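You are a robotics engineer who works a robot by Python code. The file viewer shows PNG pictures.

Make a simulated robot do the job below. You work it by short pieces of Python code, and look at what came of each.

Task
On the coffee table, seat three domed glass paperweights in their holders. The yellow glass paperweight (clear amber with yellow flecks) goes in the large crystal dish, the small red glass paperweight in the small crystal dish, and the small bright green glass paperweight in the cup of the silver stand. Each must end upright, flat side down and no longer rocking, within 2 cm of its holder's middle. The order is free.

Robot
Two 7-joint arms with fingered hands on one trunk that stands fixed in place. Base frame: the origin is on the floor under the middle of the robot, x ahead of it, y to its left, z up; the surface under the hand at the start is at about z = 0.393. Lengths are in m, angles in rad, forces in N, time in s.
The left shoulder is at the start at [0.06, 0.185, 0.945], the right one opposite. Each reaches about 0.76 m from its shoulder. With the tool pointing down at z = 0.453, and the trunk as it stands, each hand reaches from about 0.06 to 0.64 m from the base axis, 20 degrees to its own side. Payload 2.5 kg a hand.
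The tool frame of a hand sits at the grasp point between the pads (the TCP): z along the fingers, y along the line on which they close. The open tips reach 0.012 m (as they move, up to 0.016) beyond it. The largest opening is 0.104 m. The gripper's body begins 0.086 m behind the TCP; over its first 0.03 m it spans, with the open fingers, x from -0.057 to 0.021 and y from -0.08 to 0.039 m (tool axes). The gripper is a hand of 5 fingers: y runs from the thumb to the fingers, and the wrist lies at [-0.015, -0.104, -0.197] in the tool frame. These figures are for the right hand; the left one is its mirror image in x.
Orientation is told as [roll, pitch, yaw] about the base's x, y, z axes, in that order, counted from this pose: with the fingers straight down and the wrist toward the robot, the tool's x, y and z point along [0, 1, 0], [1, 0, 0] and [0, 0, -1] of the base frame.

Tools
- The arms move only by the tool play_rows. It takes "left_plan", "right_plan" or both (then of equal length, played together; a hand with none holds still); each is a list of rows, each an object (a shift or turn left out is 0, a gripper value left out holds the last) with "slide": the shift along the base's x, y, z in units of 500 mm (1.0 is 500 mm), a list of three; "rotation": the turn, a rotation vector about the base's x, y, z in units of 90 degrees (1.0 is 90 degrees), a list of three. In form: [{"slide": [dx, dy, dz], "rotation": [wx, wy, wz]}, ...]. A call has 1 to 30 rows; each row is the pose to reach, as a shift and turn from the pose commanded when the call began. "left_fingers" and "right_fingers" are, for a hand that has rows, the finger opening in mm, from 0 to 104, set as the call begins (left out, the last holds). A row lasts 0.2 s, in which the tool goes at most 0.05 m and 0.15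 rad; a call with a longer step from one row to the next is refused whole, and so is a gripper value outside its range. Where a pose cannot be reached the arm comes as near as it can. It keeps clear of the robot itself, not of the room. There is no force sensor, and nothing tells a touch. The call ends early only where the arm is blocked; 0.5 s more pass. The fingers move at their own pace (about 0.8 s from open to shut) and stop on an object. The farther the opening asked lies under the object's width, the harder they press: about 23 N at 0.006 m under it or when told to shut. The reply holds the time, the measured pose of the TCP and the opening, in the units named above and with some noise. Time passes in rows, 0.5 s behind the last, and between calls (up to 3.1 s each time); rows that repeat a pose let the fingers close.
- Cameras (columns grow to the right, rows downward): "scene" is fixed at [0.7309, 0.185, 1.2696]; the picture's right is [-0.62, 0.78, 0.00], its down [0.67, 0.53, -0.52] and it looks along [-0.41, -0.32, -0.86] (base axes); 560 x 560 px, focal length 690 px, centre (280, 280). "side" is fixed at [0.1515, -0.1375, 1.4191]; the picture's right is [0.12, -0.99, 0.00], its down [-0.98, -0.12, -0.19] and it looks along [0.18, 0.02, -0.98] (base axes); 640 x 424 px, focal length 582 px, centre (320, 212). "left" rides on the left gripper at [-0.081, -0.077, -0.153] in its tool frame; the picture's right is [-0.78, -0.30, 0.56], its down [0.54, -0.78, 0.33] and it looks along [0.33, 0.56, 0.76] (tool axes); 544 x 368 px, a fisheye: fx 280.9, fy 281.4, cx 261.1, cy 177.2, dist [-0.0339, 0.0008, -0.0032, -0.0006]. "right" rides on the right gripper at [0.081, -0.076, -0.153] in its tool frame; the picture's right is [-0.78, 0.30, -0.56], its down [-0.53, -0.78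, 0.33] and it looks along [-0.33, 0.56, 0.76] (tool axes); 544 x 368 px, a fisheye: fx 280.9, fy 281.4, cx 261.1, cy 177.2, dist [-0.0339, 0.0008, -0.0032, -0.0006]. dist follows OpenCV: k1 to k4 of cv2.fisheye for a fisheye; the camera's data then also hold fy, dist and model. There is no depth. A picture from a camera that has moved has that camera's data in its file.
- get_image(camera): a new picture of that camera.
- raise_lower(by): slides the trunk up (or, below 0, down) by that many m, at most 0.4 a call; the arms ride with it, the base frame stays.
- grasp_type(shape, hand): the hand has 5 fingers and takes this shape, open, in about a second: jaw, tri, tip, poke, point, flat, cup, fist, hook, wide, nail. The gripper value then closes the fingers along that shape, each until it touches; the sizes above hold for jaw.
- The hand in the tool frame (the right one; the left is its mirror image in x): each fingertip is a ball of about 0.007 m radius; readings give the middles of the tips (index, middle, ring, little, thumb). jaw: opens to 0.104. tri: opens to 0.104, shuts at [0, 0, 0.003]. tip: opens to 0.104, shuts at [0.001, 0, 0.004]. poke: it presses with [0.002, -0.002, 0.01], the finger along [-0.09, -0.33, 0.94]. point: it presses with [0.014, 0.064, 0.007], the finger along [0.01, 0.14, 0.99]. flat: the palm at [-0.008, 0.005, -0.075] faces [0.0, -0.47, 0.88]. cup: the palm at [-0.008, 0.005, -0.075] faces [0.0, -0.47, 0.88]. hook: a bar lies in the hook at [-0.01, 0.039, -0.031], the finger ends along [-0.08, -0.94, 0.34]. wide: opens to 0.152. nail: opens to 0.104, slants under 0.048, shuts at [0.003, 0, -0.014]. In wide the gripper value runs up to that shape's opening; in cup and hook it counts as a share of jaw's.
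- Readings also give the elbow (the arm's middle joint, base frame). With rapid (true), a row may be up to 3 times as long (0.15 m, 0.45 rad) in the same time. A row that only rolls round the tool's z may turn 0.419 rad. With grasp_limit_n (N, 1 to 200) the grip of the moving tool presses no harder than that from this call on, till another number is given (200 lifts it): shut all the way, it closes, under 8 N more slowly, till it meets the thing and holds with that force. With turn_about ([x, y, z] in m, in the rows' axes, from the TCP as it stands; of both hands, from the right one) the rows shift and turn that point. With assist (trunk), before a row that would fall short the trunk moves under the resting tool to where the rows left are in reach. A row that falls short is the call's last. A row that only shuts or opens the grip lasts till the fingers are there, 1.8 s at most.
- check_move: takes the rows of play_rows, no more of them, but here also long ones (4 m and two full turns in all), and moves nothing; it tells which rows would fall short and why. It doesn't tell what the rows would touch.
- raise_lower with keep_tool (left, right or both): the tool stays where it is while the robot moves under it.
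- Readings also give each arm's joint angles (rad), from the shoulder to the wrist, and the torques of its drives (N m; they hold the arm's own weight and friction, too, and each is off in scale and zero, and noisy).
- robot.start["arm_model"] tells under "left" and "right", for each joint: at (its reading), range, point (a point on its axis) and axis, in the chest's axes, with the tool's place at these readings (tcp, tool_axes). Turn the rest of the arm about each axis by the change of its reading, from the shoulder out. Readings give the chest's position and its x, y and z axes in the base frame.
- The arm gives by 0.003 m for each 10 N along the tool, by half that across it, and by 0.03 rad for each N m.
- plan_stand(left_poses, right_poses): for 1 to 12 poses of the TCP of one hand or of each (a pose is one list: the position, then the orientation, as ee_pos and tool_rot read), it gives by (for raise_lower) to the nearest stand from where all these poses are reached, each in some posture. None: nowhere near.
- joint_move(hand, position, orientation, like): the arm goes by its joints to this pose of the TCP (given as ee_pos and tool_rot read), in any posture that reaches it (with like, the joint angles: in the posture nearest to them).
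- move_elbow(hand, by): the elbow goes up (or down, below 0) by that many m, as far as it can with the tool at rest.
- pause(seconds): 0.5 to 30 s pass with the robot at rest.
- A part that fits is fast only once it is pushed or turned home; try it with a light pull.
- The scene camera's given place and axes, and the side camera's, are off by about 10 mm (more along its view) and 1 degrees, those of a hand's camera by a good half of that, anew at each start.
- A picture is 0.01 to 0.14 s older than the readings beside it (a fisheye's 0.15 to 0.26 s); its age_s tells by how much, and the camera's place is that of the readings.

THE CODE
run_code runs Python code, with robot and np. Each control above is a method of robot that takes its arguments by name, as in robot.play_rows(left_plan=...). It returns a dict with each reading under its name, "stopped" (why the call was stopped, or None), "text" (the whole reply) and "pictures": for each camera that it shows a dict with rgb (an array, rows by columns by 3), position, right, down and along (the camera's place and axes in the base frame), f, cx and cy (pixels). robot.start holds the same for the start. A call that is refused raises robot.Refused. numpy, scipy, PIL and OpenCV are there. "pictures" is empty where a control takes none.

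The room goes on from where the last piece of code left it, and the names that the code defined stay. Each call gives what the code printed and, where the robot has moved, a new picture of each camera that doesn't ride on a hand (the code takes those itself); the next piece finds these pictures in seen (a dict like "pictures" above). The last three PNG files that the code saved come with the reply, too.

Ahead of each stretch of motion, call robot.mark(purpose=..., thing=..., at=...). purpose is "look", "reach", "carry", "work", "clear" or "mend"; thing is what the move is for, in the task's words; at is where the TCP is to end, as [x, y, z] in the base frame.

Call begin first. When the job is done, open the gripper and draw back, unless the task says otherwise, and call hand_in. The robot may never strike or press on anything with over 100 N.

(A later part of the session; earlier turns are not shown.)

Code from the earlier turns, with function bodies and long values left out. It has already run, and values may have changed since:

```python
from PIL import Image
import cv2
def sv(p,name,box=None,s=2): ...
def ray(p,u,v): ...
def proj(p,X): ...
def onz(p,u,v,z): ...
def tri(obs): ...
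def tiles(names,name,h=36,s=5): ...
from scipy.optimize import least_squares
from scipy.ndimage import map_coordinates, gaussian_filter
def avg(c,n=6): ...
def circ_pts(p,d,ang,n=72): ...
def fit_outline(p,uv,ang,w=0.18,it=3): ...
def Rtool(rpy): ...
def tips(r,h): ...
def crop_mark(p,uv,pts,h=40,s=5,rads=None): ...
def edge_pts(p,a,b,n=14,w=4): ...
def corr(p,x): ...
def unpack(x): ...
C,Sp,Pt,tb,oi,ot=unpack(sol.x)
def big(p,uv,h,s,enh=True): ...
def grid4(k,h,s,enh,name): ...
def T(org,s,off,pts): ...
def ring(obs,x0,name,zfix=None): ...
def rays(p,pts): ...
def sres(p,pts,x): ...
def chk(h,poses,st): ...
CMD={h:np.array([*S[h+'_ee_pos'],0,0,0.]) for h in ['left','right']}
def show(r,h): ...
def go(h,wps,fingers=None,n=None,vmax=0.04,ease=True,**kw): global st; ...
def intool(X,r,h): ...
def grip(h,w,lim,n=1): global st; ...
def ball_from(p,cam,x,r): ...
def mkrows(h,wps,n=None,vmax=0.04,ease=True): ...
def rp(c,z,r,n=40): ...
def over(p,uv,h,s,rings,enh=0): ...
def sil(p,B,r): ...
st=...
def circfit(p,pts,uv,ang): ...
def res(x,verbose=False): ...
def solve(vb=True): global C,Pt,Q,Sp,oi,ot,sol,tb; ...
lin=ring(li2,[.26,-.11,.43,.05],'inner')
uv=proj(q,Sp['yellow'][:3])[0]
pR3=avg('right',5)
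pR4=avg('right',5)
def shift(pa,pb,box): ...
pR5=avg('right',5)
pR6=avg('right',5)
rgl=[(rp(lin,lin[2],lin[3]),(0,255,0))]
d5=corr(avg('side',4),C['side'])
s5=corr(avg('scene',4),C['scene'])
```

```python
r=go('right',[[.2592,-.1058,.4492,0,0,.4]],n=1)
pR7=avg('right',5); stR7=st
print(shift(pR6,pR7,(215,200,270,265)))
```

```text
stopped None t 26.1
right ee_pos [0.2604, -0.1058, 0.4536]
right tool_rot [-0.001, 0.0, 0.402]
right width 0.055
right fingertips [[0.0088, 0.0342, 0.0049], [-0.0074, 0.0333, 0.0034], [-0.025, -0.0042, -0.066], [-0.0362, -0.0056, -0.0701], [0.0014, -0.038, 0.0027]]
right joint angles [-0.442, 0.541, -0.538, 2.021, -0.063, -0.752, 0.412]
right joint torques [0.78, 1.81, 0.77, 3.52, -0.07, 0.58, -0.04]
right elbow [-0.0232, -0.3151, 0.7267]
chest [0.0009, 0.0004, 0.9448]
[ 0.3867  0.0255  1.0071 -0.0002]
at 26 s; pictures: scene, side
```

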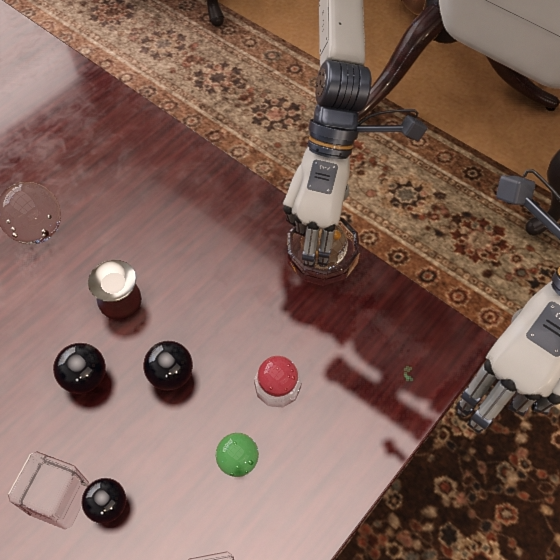

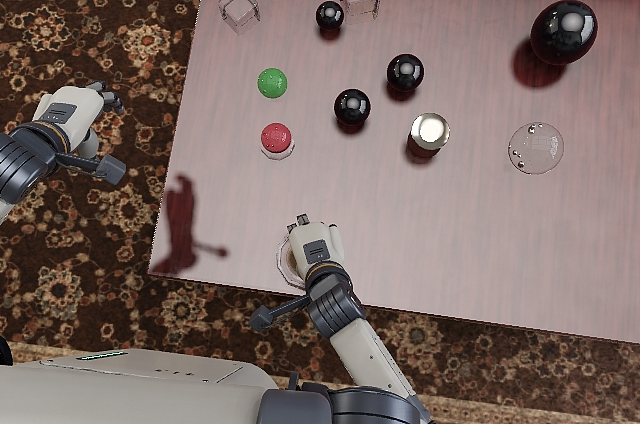

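```python
robot.mark(purpose='clear',thing='yellow glass paperweight',at=[0.27,-0.10,0.52])
st=robot.play_rows(right_plan=[{'slide':[0.001/.5,0,0.003/.5]}]*2,right_fingers=76); CMD['right'][:3]+=[.001,0,.003]; show(st,'right')
pR8=avg('right',5); stR8=st
print(shift(pR7,pR8,(215,200,270,265)))
Image.fromarray(over(corr(pR8,C['right']),(230,232),90,6,rgl)).save('a.png')
```

```text
stopped None t 27.0
right ee_pos [0.2616, -0.1063, 0.4545]
right tool_rot [0.001, 0.0, 0.402]
right width 0.0719
right fingertips [[0.0081, 0.0369, 0.0051], [-0.0088, 0.0413, 0.0043], [-0.0243, -0.0063, -0.0629], [-0.0367, -0.0076, -0.0671], [0.001, -0.0406, 0.0042]]
right joint angles [-0.443, 0.545, -0.536, 2.023, -0.061, -0.752, 0.414]
right joint torques [1.15, 1.54, 1.32, 4.21, -0.33, 0.77, 0.01]
right elbow [-0.0248, -0.3167, 0.7266]
chest [0.0008, 0.0004, 0.9447]
[-0.6127 -0.0874  1.0031  0.0079]
at 27 s; pictures: scene, side, a.png
```

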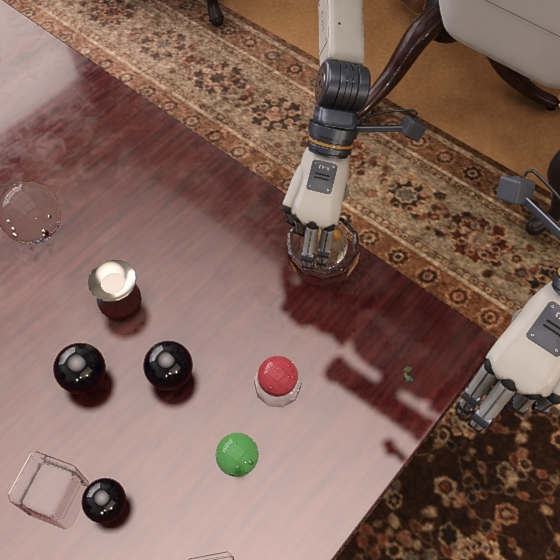

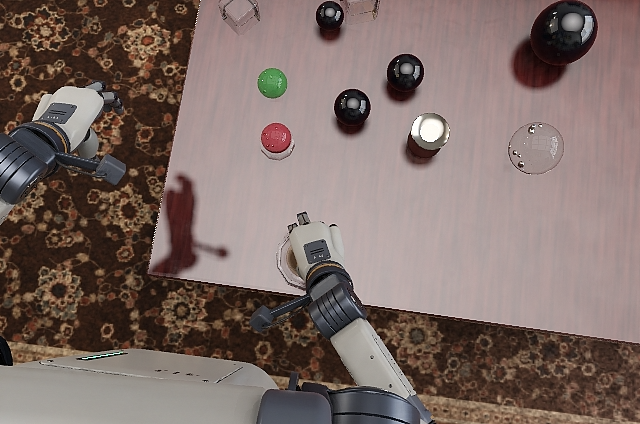

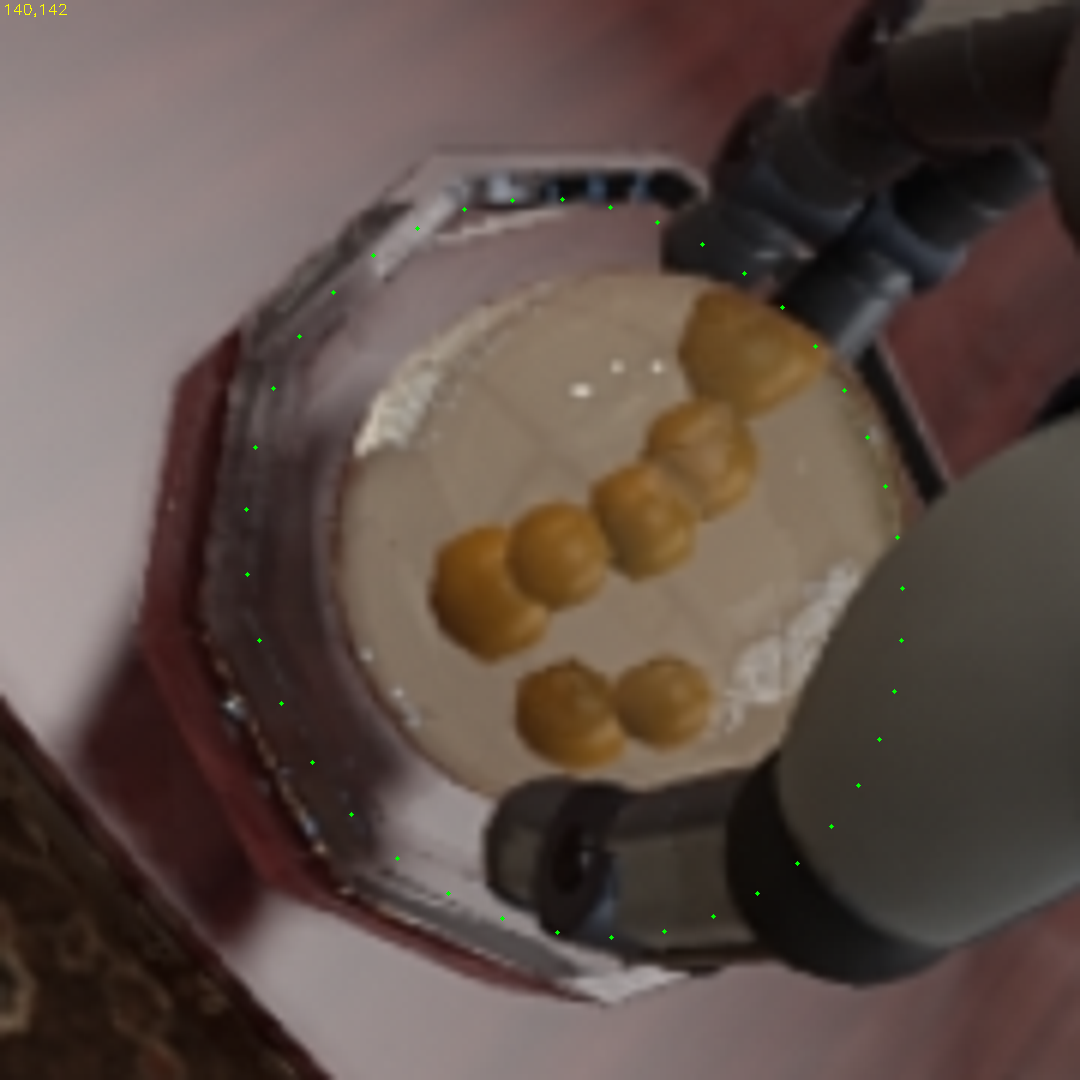

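```python
r=go('right',[[.2602,-.1058,.495,0,0,.4],[.275,-.101,.53,0,0,.4]],n=3,ease=False) if False else None
robot.mark(purpose='reach',thing='small bright green glass paperweight',at=[0.5725,-0.0004,0.421])
r=go('right',[[.2603,-.1058,.485,0,0,.4],[.30,-.095,.535,0,0,.4],[.45,-.045,.585,0,0,.4],[.5725,-.0004,.605,0,0,.4]],vmax=.042)
if r:
    d9=corr(avg('side',4),C['side']); s9=corr(avg('scene',4),C['scene'])
    Image.fromarray(np.hstack([over(d9,(307,258),45,7,rgl),over(s9,(323,246),45,7,rgl)])).save('b.png')
```

```text
stopped None t 30.1
right ee_pos [0.5731, -0.0001, 0.6059]
right tool_rot [-0.001, 0.002, 0.402]
right width 0.0767
right fingertips [[0.0087, 0.0446, 0.0041], [-0.0086, 0.0452, 0.0039], [-0.0247, -0.0075, -0.0544], [-0.0357, -0.0089, -0.0624], [0.0002, -0.0465, 0.0034]]
right joint angles [0.819, 0.091, -0.731, 1.161, 0.428, -1.134, 0.241]
right joint torques [10.92, -1.18, 2.5, 4.59, -0.25, 0.7, 0.01]
right elbow [0.2665, -0.1942, 0.7725]
chest [-0.0003, -0.0007, 0.9444]
at 30 s; pictures: scene, side, b.png
```

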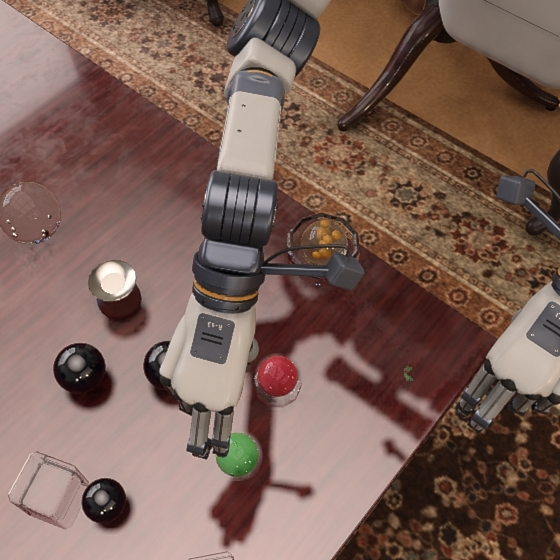

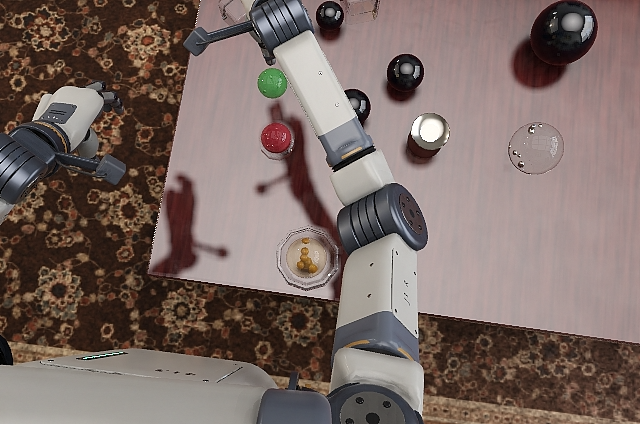

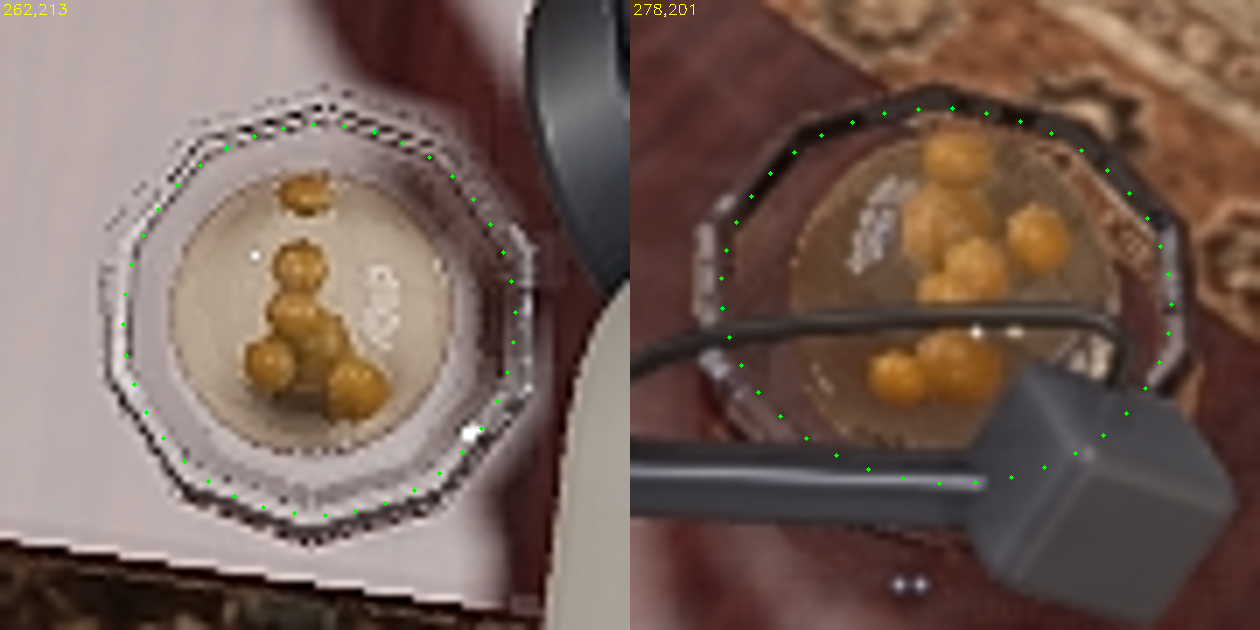

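```python
st=robot.raise_lower(by=-0.12); show(st,'right'); print(st['left_ee_pos'])
CMD['right'][2]-=.12; CMD['left'][2]-=.12
pG1=avg('right',5); stG1=st; sv(pG1,'a.png',s=2)
q=corr(pG1,C['right']); uvg=proj(q,Sp['green'][:3])[0]; ang=np.arcsin(Sp['green'][3]/np.linalg.norm(Sp['green'][:3]-q['position']))
x,pts,e=fit_outline(pG1,uvg,ang,w=.18,it=4); print(uvg,ang,x,e); xg1=x
print(ball_from(pG1,'right',x,Sp['green'][3]),Sp['green'])
Image.fromarray(crop_mark(pG1,uvg,pts,h=50,s=8)).save('b.png')
```

```text
stopped None t 32.0
right ee_pos [0.5726, -0.0007, 0.4861]
right tool_rot [-0.001, 0.001, 0.401]
right width 0.0767
right fingertips [[0.0087, 0.0446, 0.0041], [-0.0086, 0.0452, 0.0039], [-0.0247, -0.0075, -0.0544], [-0.0357, -0.0089, -0.0624], [0.0002, -0.0465, 0.0034]]
right joint angles [0.827, 0.103, -0.754, 1.168, 0.442, -1.133, 0.258]
right joint torques [10.96, -1.7, 2.39, 4.11, -0.19, 0.8, -0.11]
right elbow [0.266, -0.1981, 0.6514]
chest [-0.0002, 0.0008, 0.8236]
[0.3799, 0.1997, 0.4915]
[213.2201 242.5052] 0.10634474018581318 [214.0713 243.8358   0.1068] 0.15815059413235905
[ 0.5718 -0.0016  0.4189] [ 0.5725 -0.0004  0.4179  0.0273]
at 32 s; pictures: scene, side, a.png, b.png
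```

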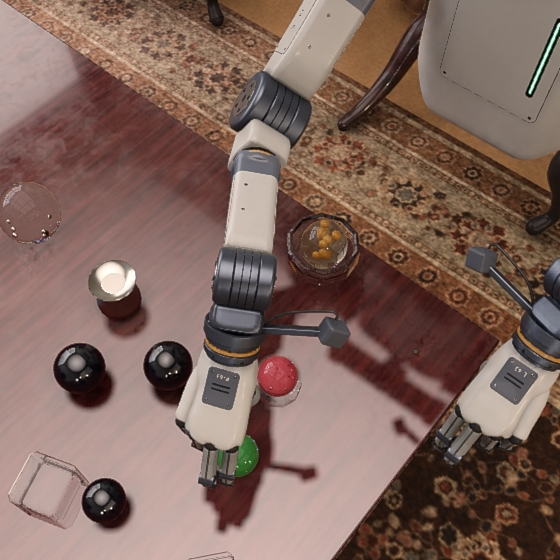

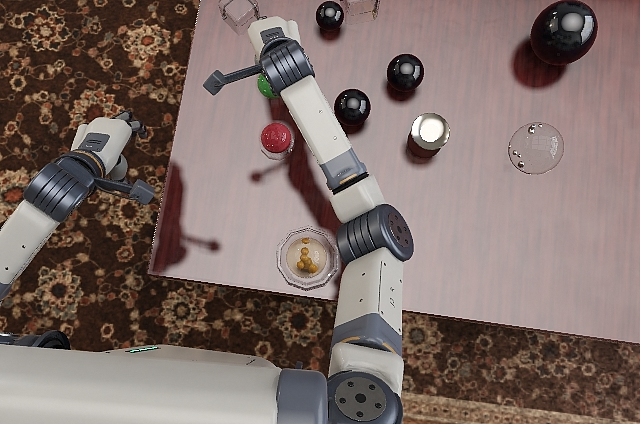

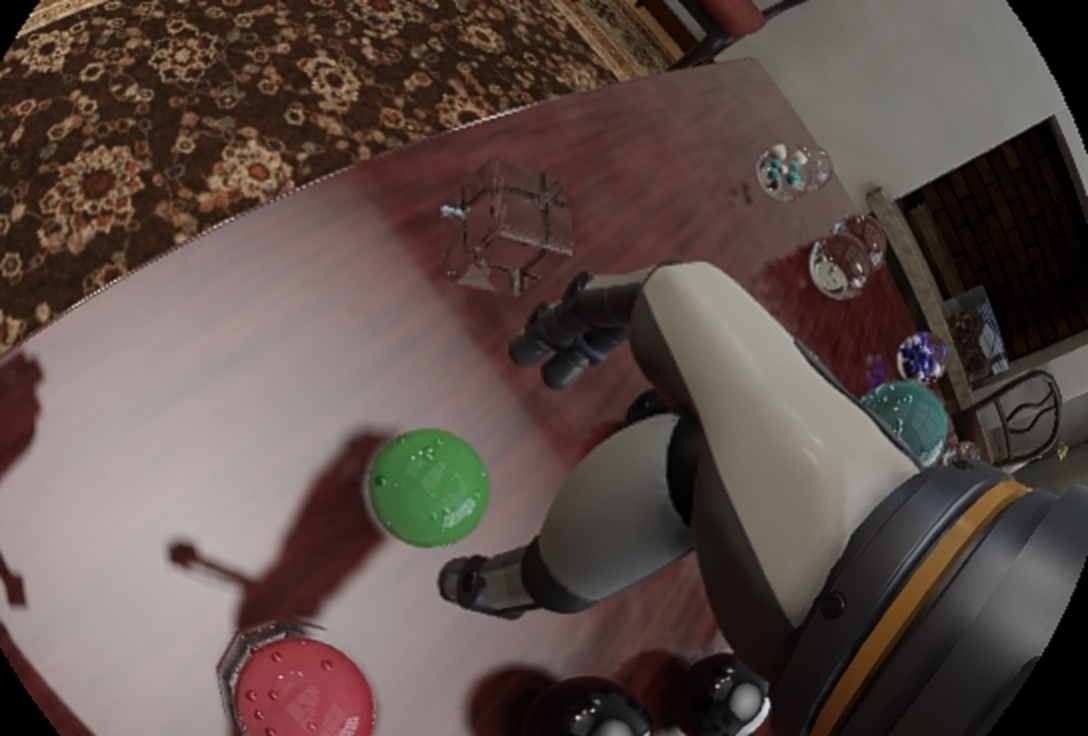

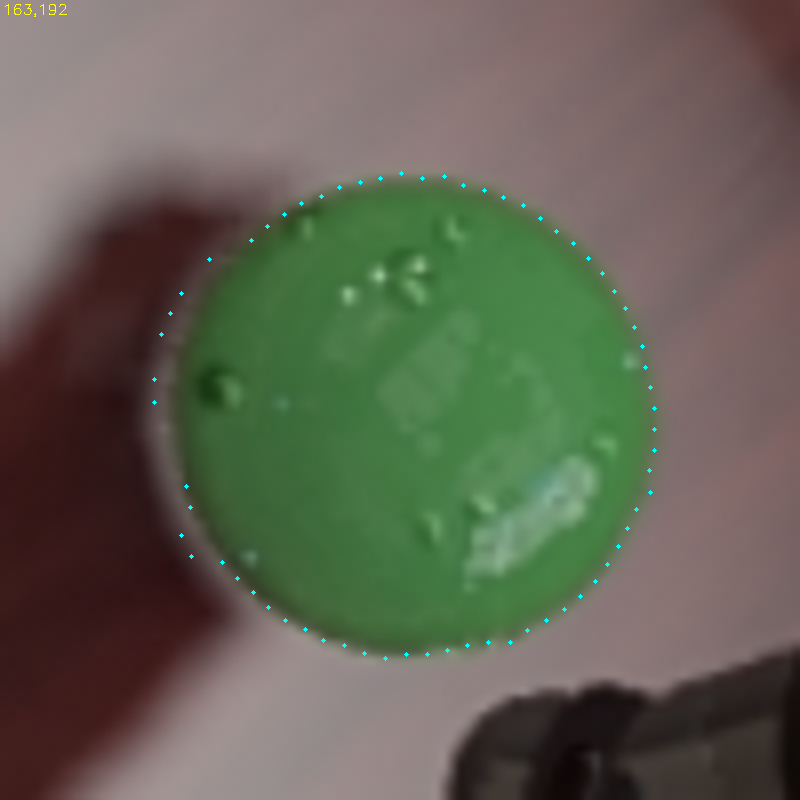

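```python
r=go('right',[[.5721,-.0006,.422,0,0,.4]],fingers=72,n=5)
if r and not r['stopped']:
    pG2=avg('right',3); q=corr(pG2,C['right']); uvg=proj(q,Sp['green'][:3])[0]
    x,pts,e=fit_outline(pG2,uvg,.143,w=.14,it=4); Bg=ball_from(pG2,'right',x,Sp['green'][3]); tl=intool(Bg,st,'right'); print(x,e,Bg,tl); xg2=x
    if abs(tl[0])<.004 and abs(tl[1])<.004 and abs(tl[2]-.004)<.005:
        grip('right',0,14); pG3=avg('right',4); stG3=st
        x,pts,e=fit_outline(pG3,x[:2],x[2],w=.12,it=4); xg3=x; Bg=ball_from(pG3,'right',x,Sp['green'][3]); print(x,e,Bg,intool(Bg,st,'right'))
        Image.fromarray(np.hstack([crop_mark(pG2,uvg,[],h=60,s=6),crop_mark(pG3,uvg,pts,h=60,s=6)])).save('a.png')
```

```text
stopped None t 33.3
right ee_pos [0.5721, -0.001, 0.422]
right tool_rot [-0.002, 0.003, 0.401]
right width 0.0719
right fingertips [[0.0092, 0.0432, 0.0035], [-0.0088, 0.0433, 0.0042], [-0.0247, -0.0075, -0.0544], [-0.0371, -0.0093, -0.0624], [0.0002, -0.0435, 0.0033]]
right joint angles [0.77, 0.061, -0.773, 0.981, 0.412, -0.93, 0.22]
right joint torques [10.86, -1.47, 2.16, 4.73, -0.18, 0.67, -0.01]
right elbow [0.2626, -0.1859, 0.6383]
chest [-0.0002, 0.0008, 0.8236]
[249.6296 232.9649   0.1346] 0.23285808050513146 [ 0.5718 -0.002   0.4166] [-0.0008 -0.0007  0.0054]
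stopped None t 34.8
right ee_pos [0.5723, -0.001, 0.4224]
right tool_rot [-0.002, 0.001, 0.401]
right width 0.0489
right fingertips [[0.0096, 0.0272, 0.005], [-0.0091, 0.0301, 0.0036], [-0.0247, -0.0075, -0.0544], [-0.0371, -0.0093, -0.0624], [-0.0002, -0.0365, 0.0033]]
right joint angles [0.771, 0.061, -0.773, 0.983, 0.412, -0.93, 0.22]
right joint torques [11.06, -1.77, 1.97, 4.3, -0.14, 0.53, -0.05]
right elbow [0.2626, -0.1859, 0.6383]
chest [-0.0002, 0.0008, 0.8236]
[250.649  232.6262   0.1357] 0.3919756867113542 [ 0.5717 -0.0019  0.4188] [-0.0005 -0.0009  0.0036]
at 35 s; pictures: scene, side, a.png
```

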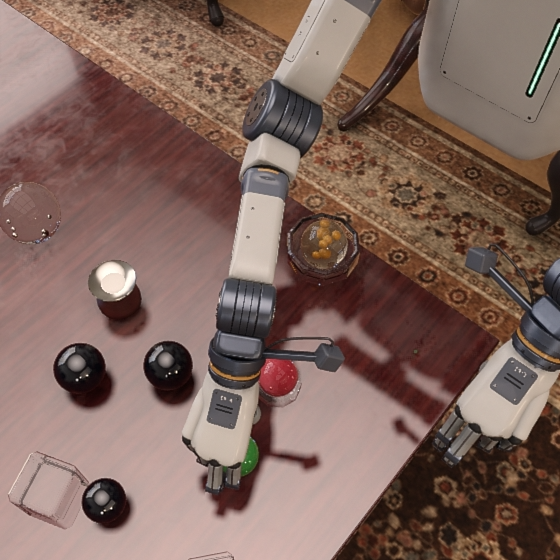

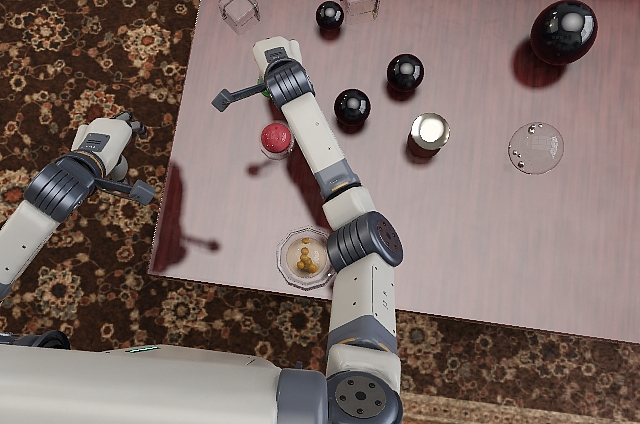

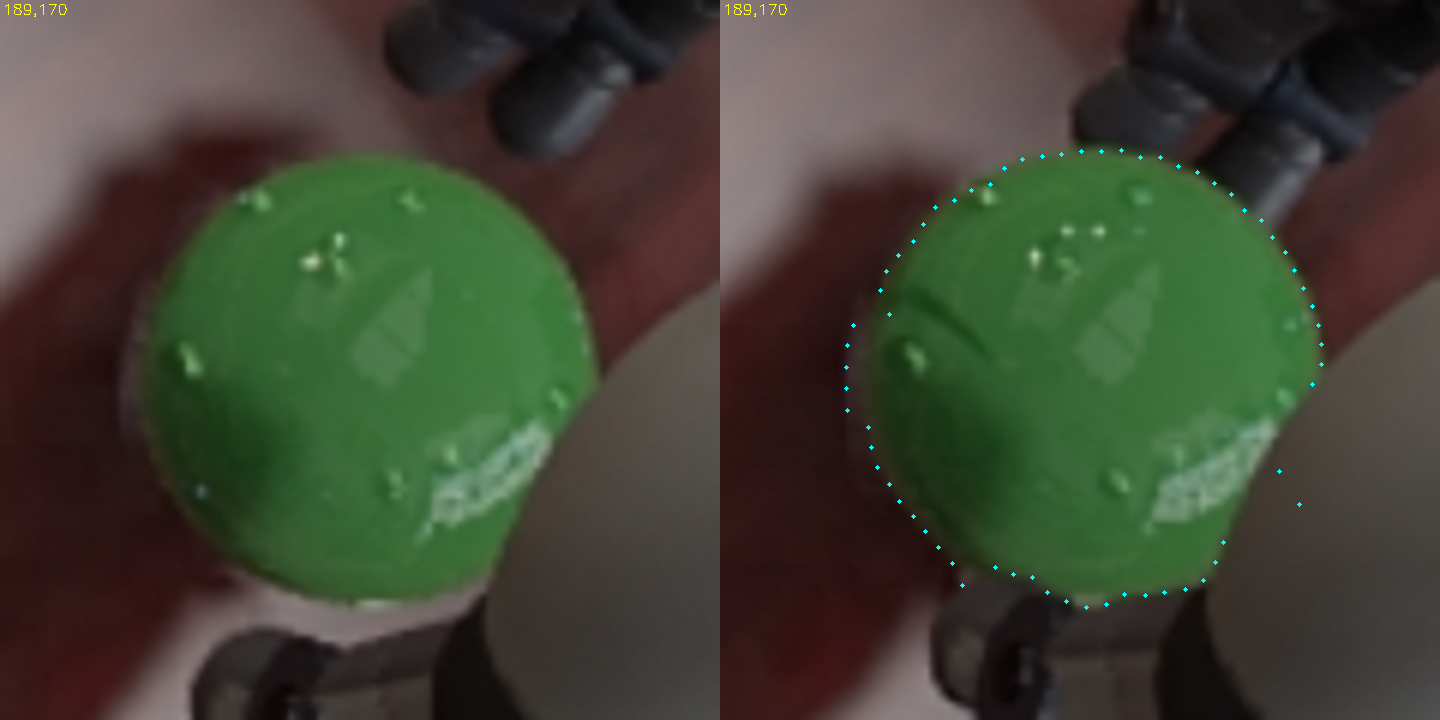

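```python
cfo=[('scene',T((72,240),8,(0,0),[(232,350),(270,285),(340,262),(405,290),(425,345),(390,405),(320,432),(255,400)])),
('side',T((390,91),8,(640,0),[(880,335),(905,280),(960,260),(1020,290),(1035,340),(1010,390),(958,410),(900,385)])),
('left',T((459,46),8,(0,640),[(255,960),(300,918),(360,940),(386,1000),(345,1050),(285,1025)])),
('right',T((152,158),8,(640,640),[(864,960),(890,900),(945,878),(1010,905),(1040,975),(1020,1035),(960,1057),(890,1025)]))]
cro=[('scene',T((72,240),8,(0,0),[(130,345),(170,240),(330,160),(460,195),(514,290),(470,410),(300,490),(180,455)])),
('side',T((390,91),8,(640,0),[(808,320),(850,215),(960,175),(1080,225),(1120,315),(1080,420),(965,472),(860,430)])),
('left',T((459,46),8,(0,640),[(190,915),(280,836),(380,880),(453,1000),(370,1090),(240,1030)])),
('right',T((152,158),8,(640,640),[(790,920),(850,820),(940,780),(1070,840),(1130,980),(1080,1100),(1000,1137),(860,1080)]))]
cupfl=ring(cfo,[.5,-.29,.445,.02],'cup floor'); cuprim=ring(cro,[.5,-.29,.455,.03],'cup rim')
robot.mark(purpose='carry',thing='small bright green glass paperweight',at=[0.5055,-0.291,0.472])
r=go('right',[[.5715,-.003,.465,0,0,.39],[.562,-.05,.515,0,0,.33],[.522,-.23,.524,0,0,.1],[.5055,-.2905,.497,0,0,.03]],vmax=.036)
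if r:
    pG4=avg('right',5); stG4=st
    x,pts,e=fit_outline(pG4,xg3[:2],xg3[2],w=.12,it=4); xg4=x; Bg=ball_from(pG4,'right',x,Sp['green'][3]); print(x,e,Bg,intool(Bg,st,'right'))
    rgc=[(rp(cuprim,cuprim[2],cuprim[3]),(0,255,255)),(rp(cupfl,cupfl[2],cupfl[3]),(255,0,0))]
    Image.fromarray(over(corr(pG4,C['right']),(235,240),80,7,rgc)).save('a.png')
    d5=corr(avg('side',4),C['side']); s5=corr(avg('scene',4),C['scene'])
    Image.fromarray(np.hstack([over(d5,(432,130),40,8,rgc[:1]+[(sil(d5,Bg,.027),(0,255,0))]),over(s5,(110,275),40,8,rgc[:1]+[(sil(s5,Bg,.027),(0,255,0))])])).save('b.png')
```

```text
cup floor [ 0.5046 -0.2912  0.442   0.0172] rms 0.49
cup rim [ 0.5046 -0.2908  0.4501  0.0335] rms 0.77
stopped None t 38.0
right ee_pos [0.5056, -0.2912, 0.4975]
right tool_rot [-0.002, 0.003, 0.033]
right width 0.0432
right fingertips [[0.0076, 0.0266, 0.0039], [-0.0096, 0.0264, 0.0038], [-0.0248, -0.0046, -0.065], [-0.0365, -0.0064, -0.0696], [0.0006, -0.0338, 0.0032]]
right joint angles [0.394, 0.78, -0.323, 1.662, 0.684, -1.171, 0.281]
right joint torques [8.97, 4.43, 4.28, 3.87, -0.26, 0.93, -0.05]
right elbow [0.1527, -0.3708, 0.6494]
chest [0.0006, -0.0003, 0.8263]
[251.5405 232.9317   0.1347] 0.2487364925372471 [ 0.504  -0.2933  0.4908] [-0.0021 -0.0017  0.0067]
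at 38 s; pictures: scene, side, a.png, b.png
```

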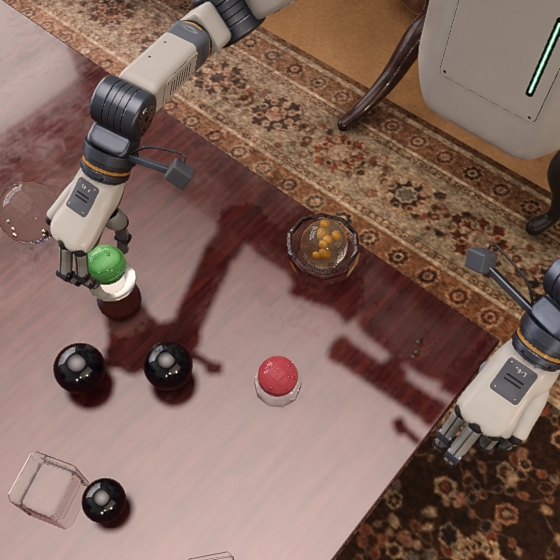

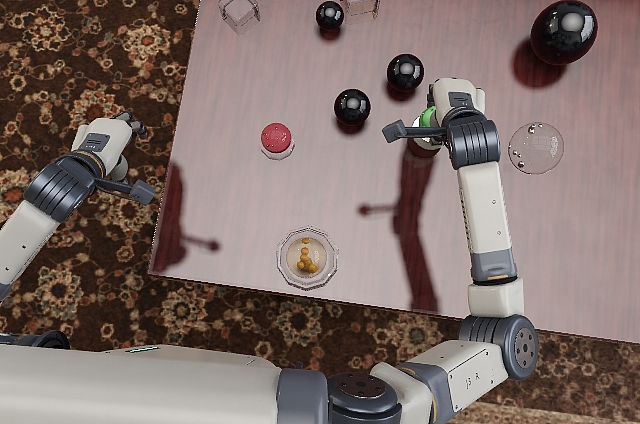

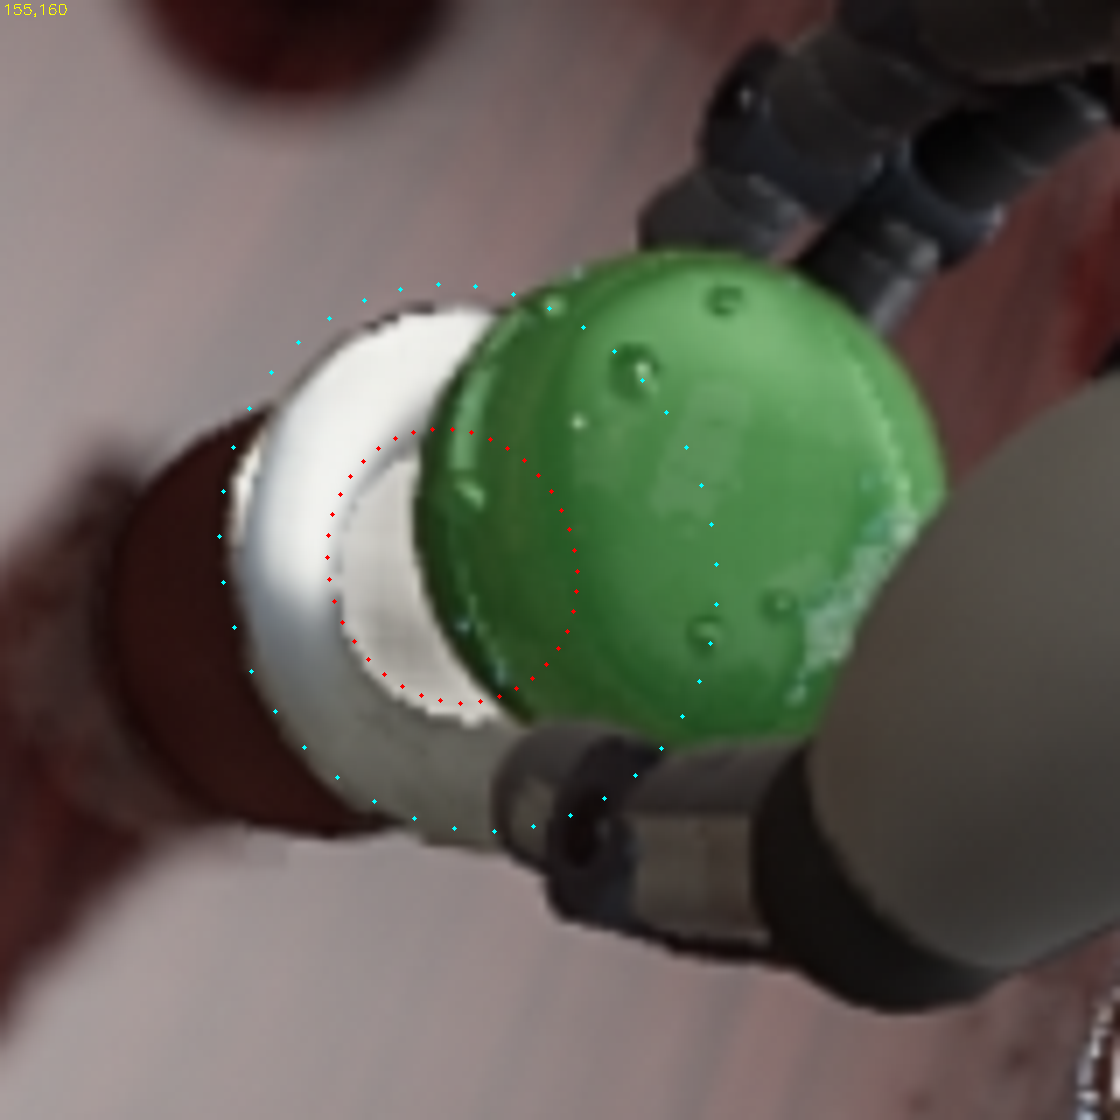

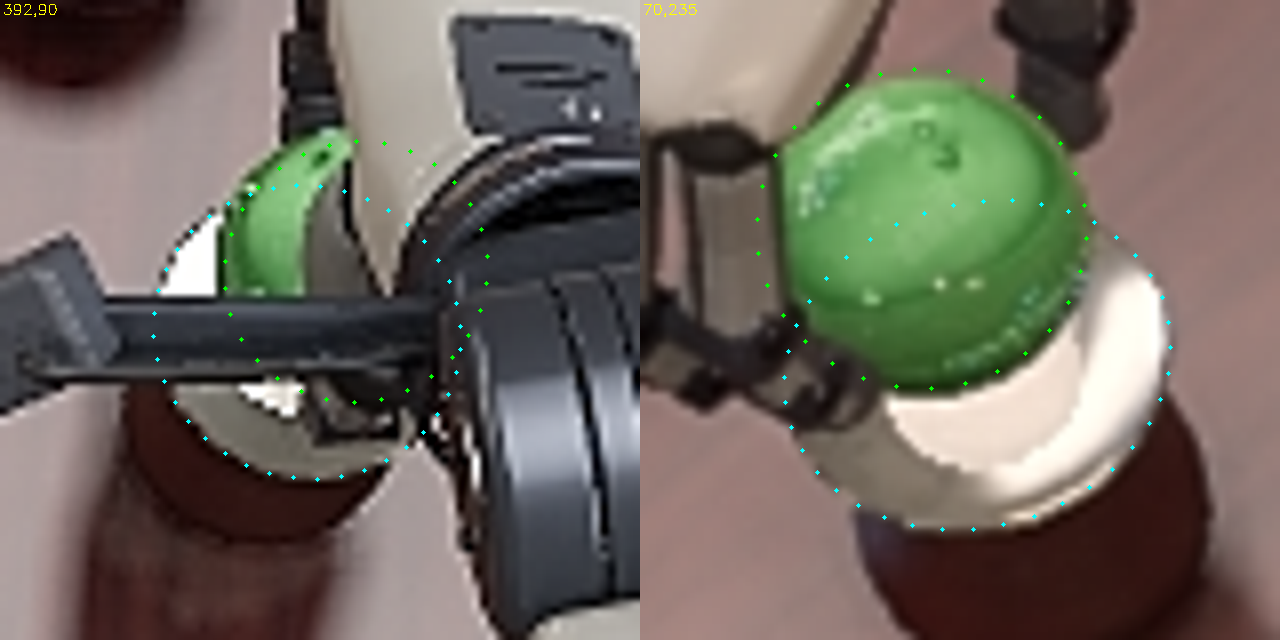

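```python
r=go('right',[[.5046,-.2902,.4715,0,0,.03]],n=5)
pG5=avg('right',5); stG5=st
x,pts,e=fit_outline(pG5,xg4[:2],xg4[2],w=.12,it=4); xg5=x; Bg=ball_from(pG5,'right',x,Sp['green'][3]); print(x,e,Bg,intool(Bg,st,'right'))
Image.fromarray(over(corr(pG5,C['right']),(235,240),80,7,rgc)).save('a.png')
d5=corr(avg('side',4),C['side']); s5=corr(avg('scene',4),C['scene'])
tgt=np.array([cupfl[0],cupfl[1],cupfl[2]+.0255])
Image.fromarray(np.hstack([over(d5,(432,130),40,8,rgc[:1]+[(sil(d5,tgt,.027),(0,255,0))]),over(s5,(110,275),40,8,rgc[:1]+[(sil(s5,tgt,.027),(0,255,0))])])).save('b.png')
```

```text
stopped None t 39.1
right ee_pos [0.5032, -0.2888, 0.4721]
right tool_rot [-0.002, 0.003, 0.033]
right width 0.0432
right fingertips [[0.0076, 0.0266, 0.0039], [-0.0096, 0.0264, 0.0038], [-0.0248, -0.0046, -0.065], [-0.0365, -0.0064, -0.0696], [0.0006, -0.0338, 0.0032]]
right joint angles [0.36, 0.757, -0.335, 1.621, 0.656, -1.103, 0.271]
right joint torques [8.15, 4.33, 4.16, 3.9, -0.27, 0.92, -0.03]
right elbow [0.1486, -0.3681, 0.6412]
chest [0.0006, -0.0002, 0.8263]
[250.8513 231.0449   0.1299] 0.6188673308533915 [ 0.5071 -0.2949  0.46  ] [-0.0062  0.0038  0.0121]
at 39 s; pictures: scene, side, a.png, b.png
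```

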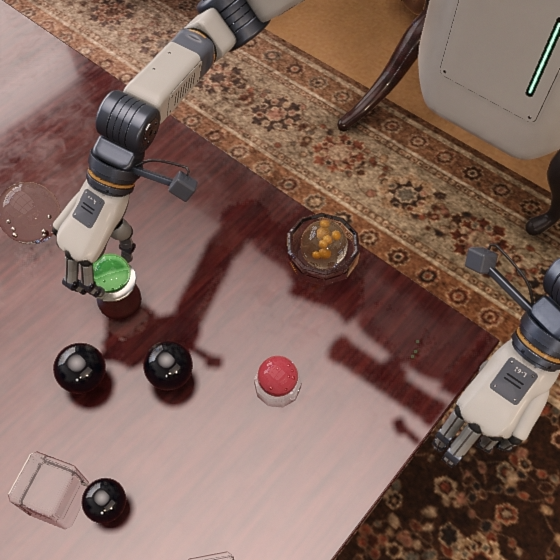

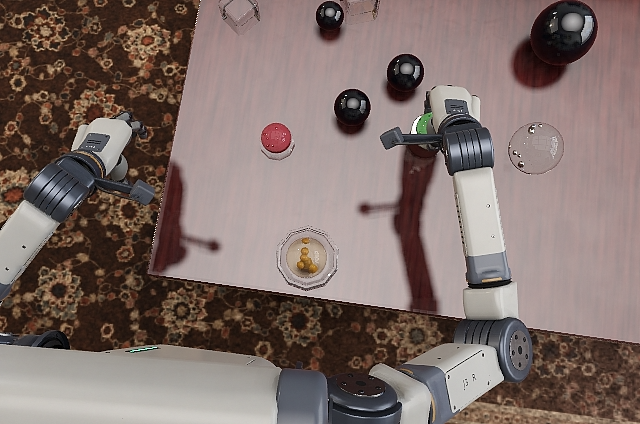

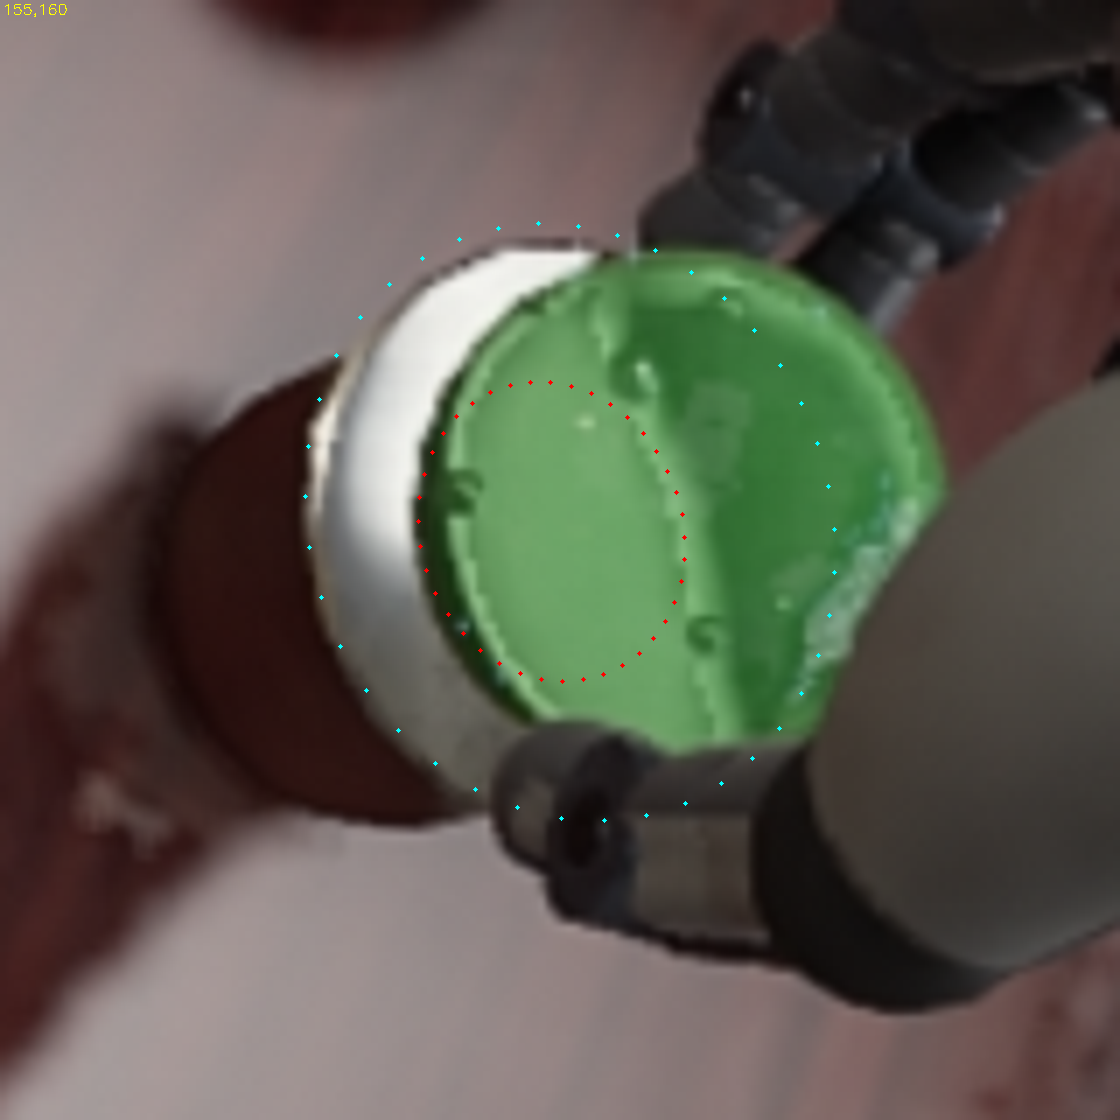

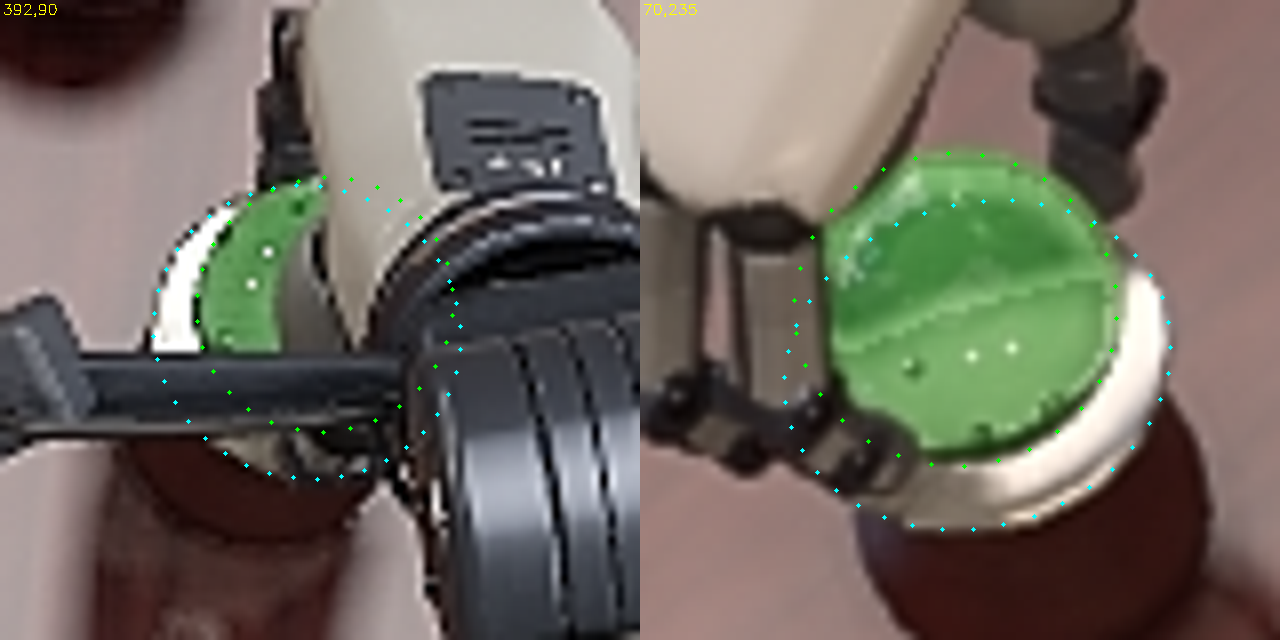

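```python
r=go('right',[[.5046,-.2902,.4692,0,0,.03]],n=1)
```

```text
stopped None t 39.5
right ee_pos [0.5037, -0.2888, 0.4717]
right tool_rot [-0.002, 0.001, 0.033]
right width 0.0434
right fingertips [[0.0076, 0.0266, 0.0039], [-0.0096, 0.0264, 0.0038], [-0.0248, -0.0046, -0.065], [-0.0365, -0.0064, -0.0696], [0.0006, -0.0338, 0.0032]]
right joint angles [0.358, 0.757, -0.335, 1.618, 0.654, -1.098, 0.271]
right joint torques [6.82, 3.84, 3.19, 3.0, -0.29, 0.68, -0.12]
right elbow [0.1486, -0.3681, 0.6412]
chest [0.0004, -0.0001, 0.8264]
at 40 s; pictures: scene, side
```

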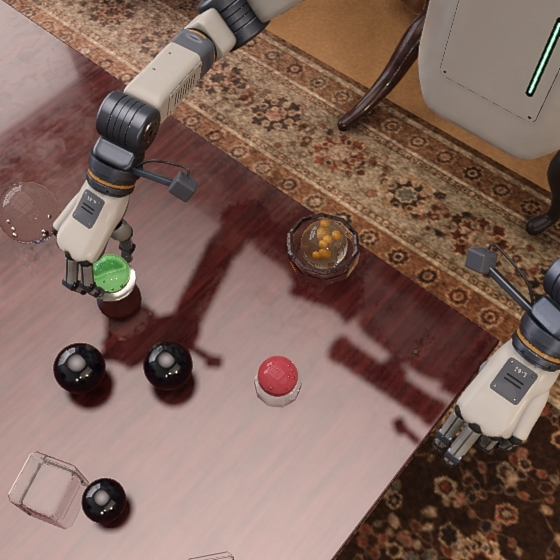

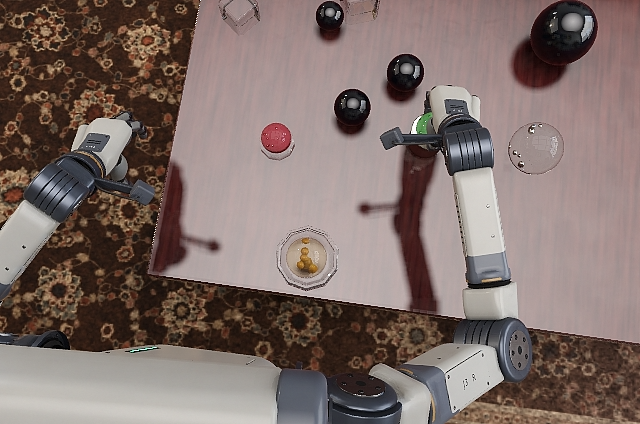

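```python
robot.mark(purpose='clear',thing='small bright green glass paperweight',at=[0.45,-0.35,0.58])
grip('right',76,14)
pG6=avg('right',5)
Image.fromarray(np.hstack([crop_mark(pG2,uvg,[],h=60,s=6),crop_mark(pG6,uvg,[],h=60,s=6)])).save('a.png')
```

```text
stopped None t 41.0
right ee_pos [0.5052, -0.2911, 0.4697]
right tool_rot [-0.002, 0.003, 0.033]
right width 0.0778
right fingertips [[0.0088, 0.046, 0.0042], [-0.0078, 0.0449, 0.0047], [-0.0249, -0.0083, -0.0563], [-0.0363, -0.008, -0.0618], [0.0002, -0.0465, 0.0036]]
right joint angles [0.358, 0.752, -0.339, 1.613, 0.653, -1.096, 0.269]
right joint torques [8.14, 4.67, 3.8, 3.76, -0.18, 0.68, -0.05]
right elbow [0.1495, -0.3667, 0.642]
chest [0.0005, -0.0002, 0.8263]
at 41 s; pictures: scene, side, a.png
```

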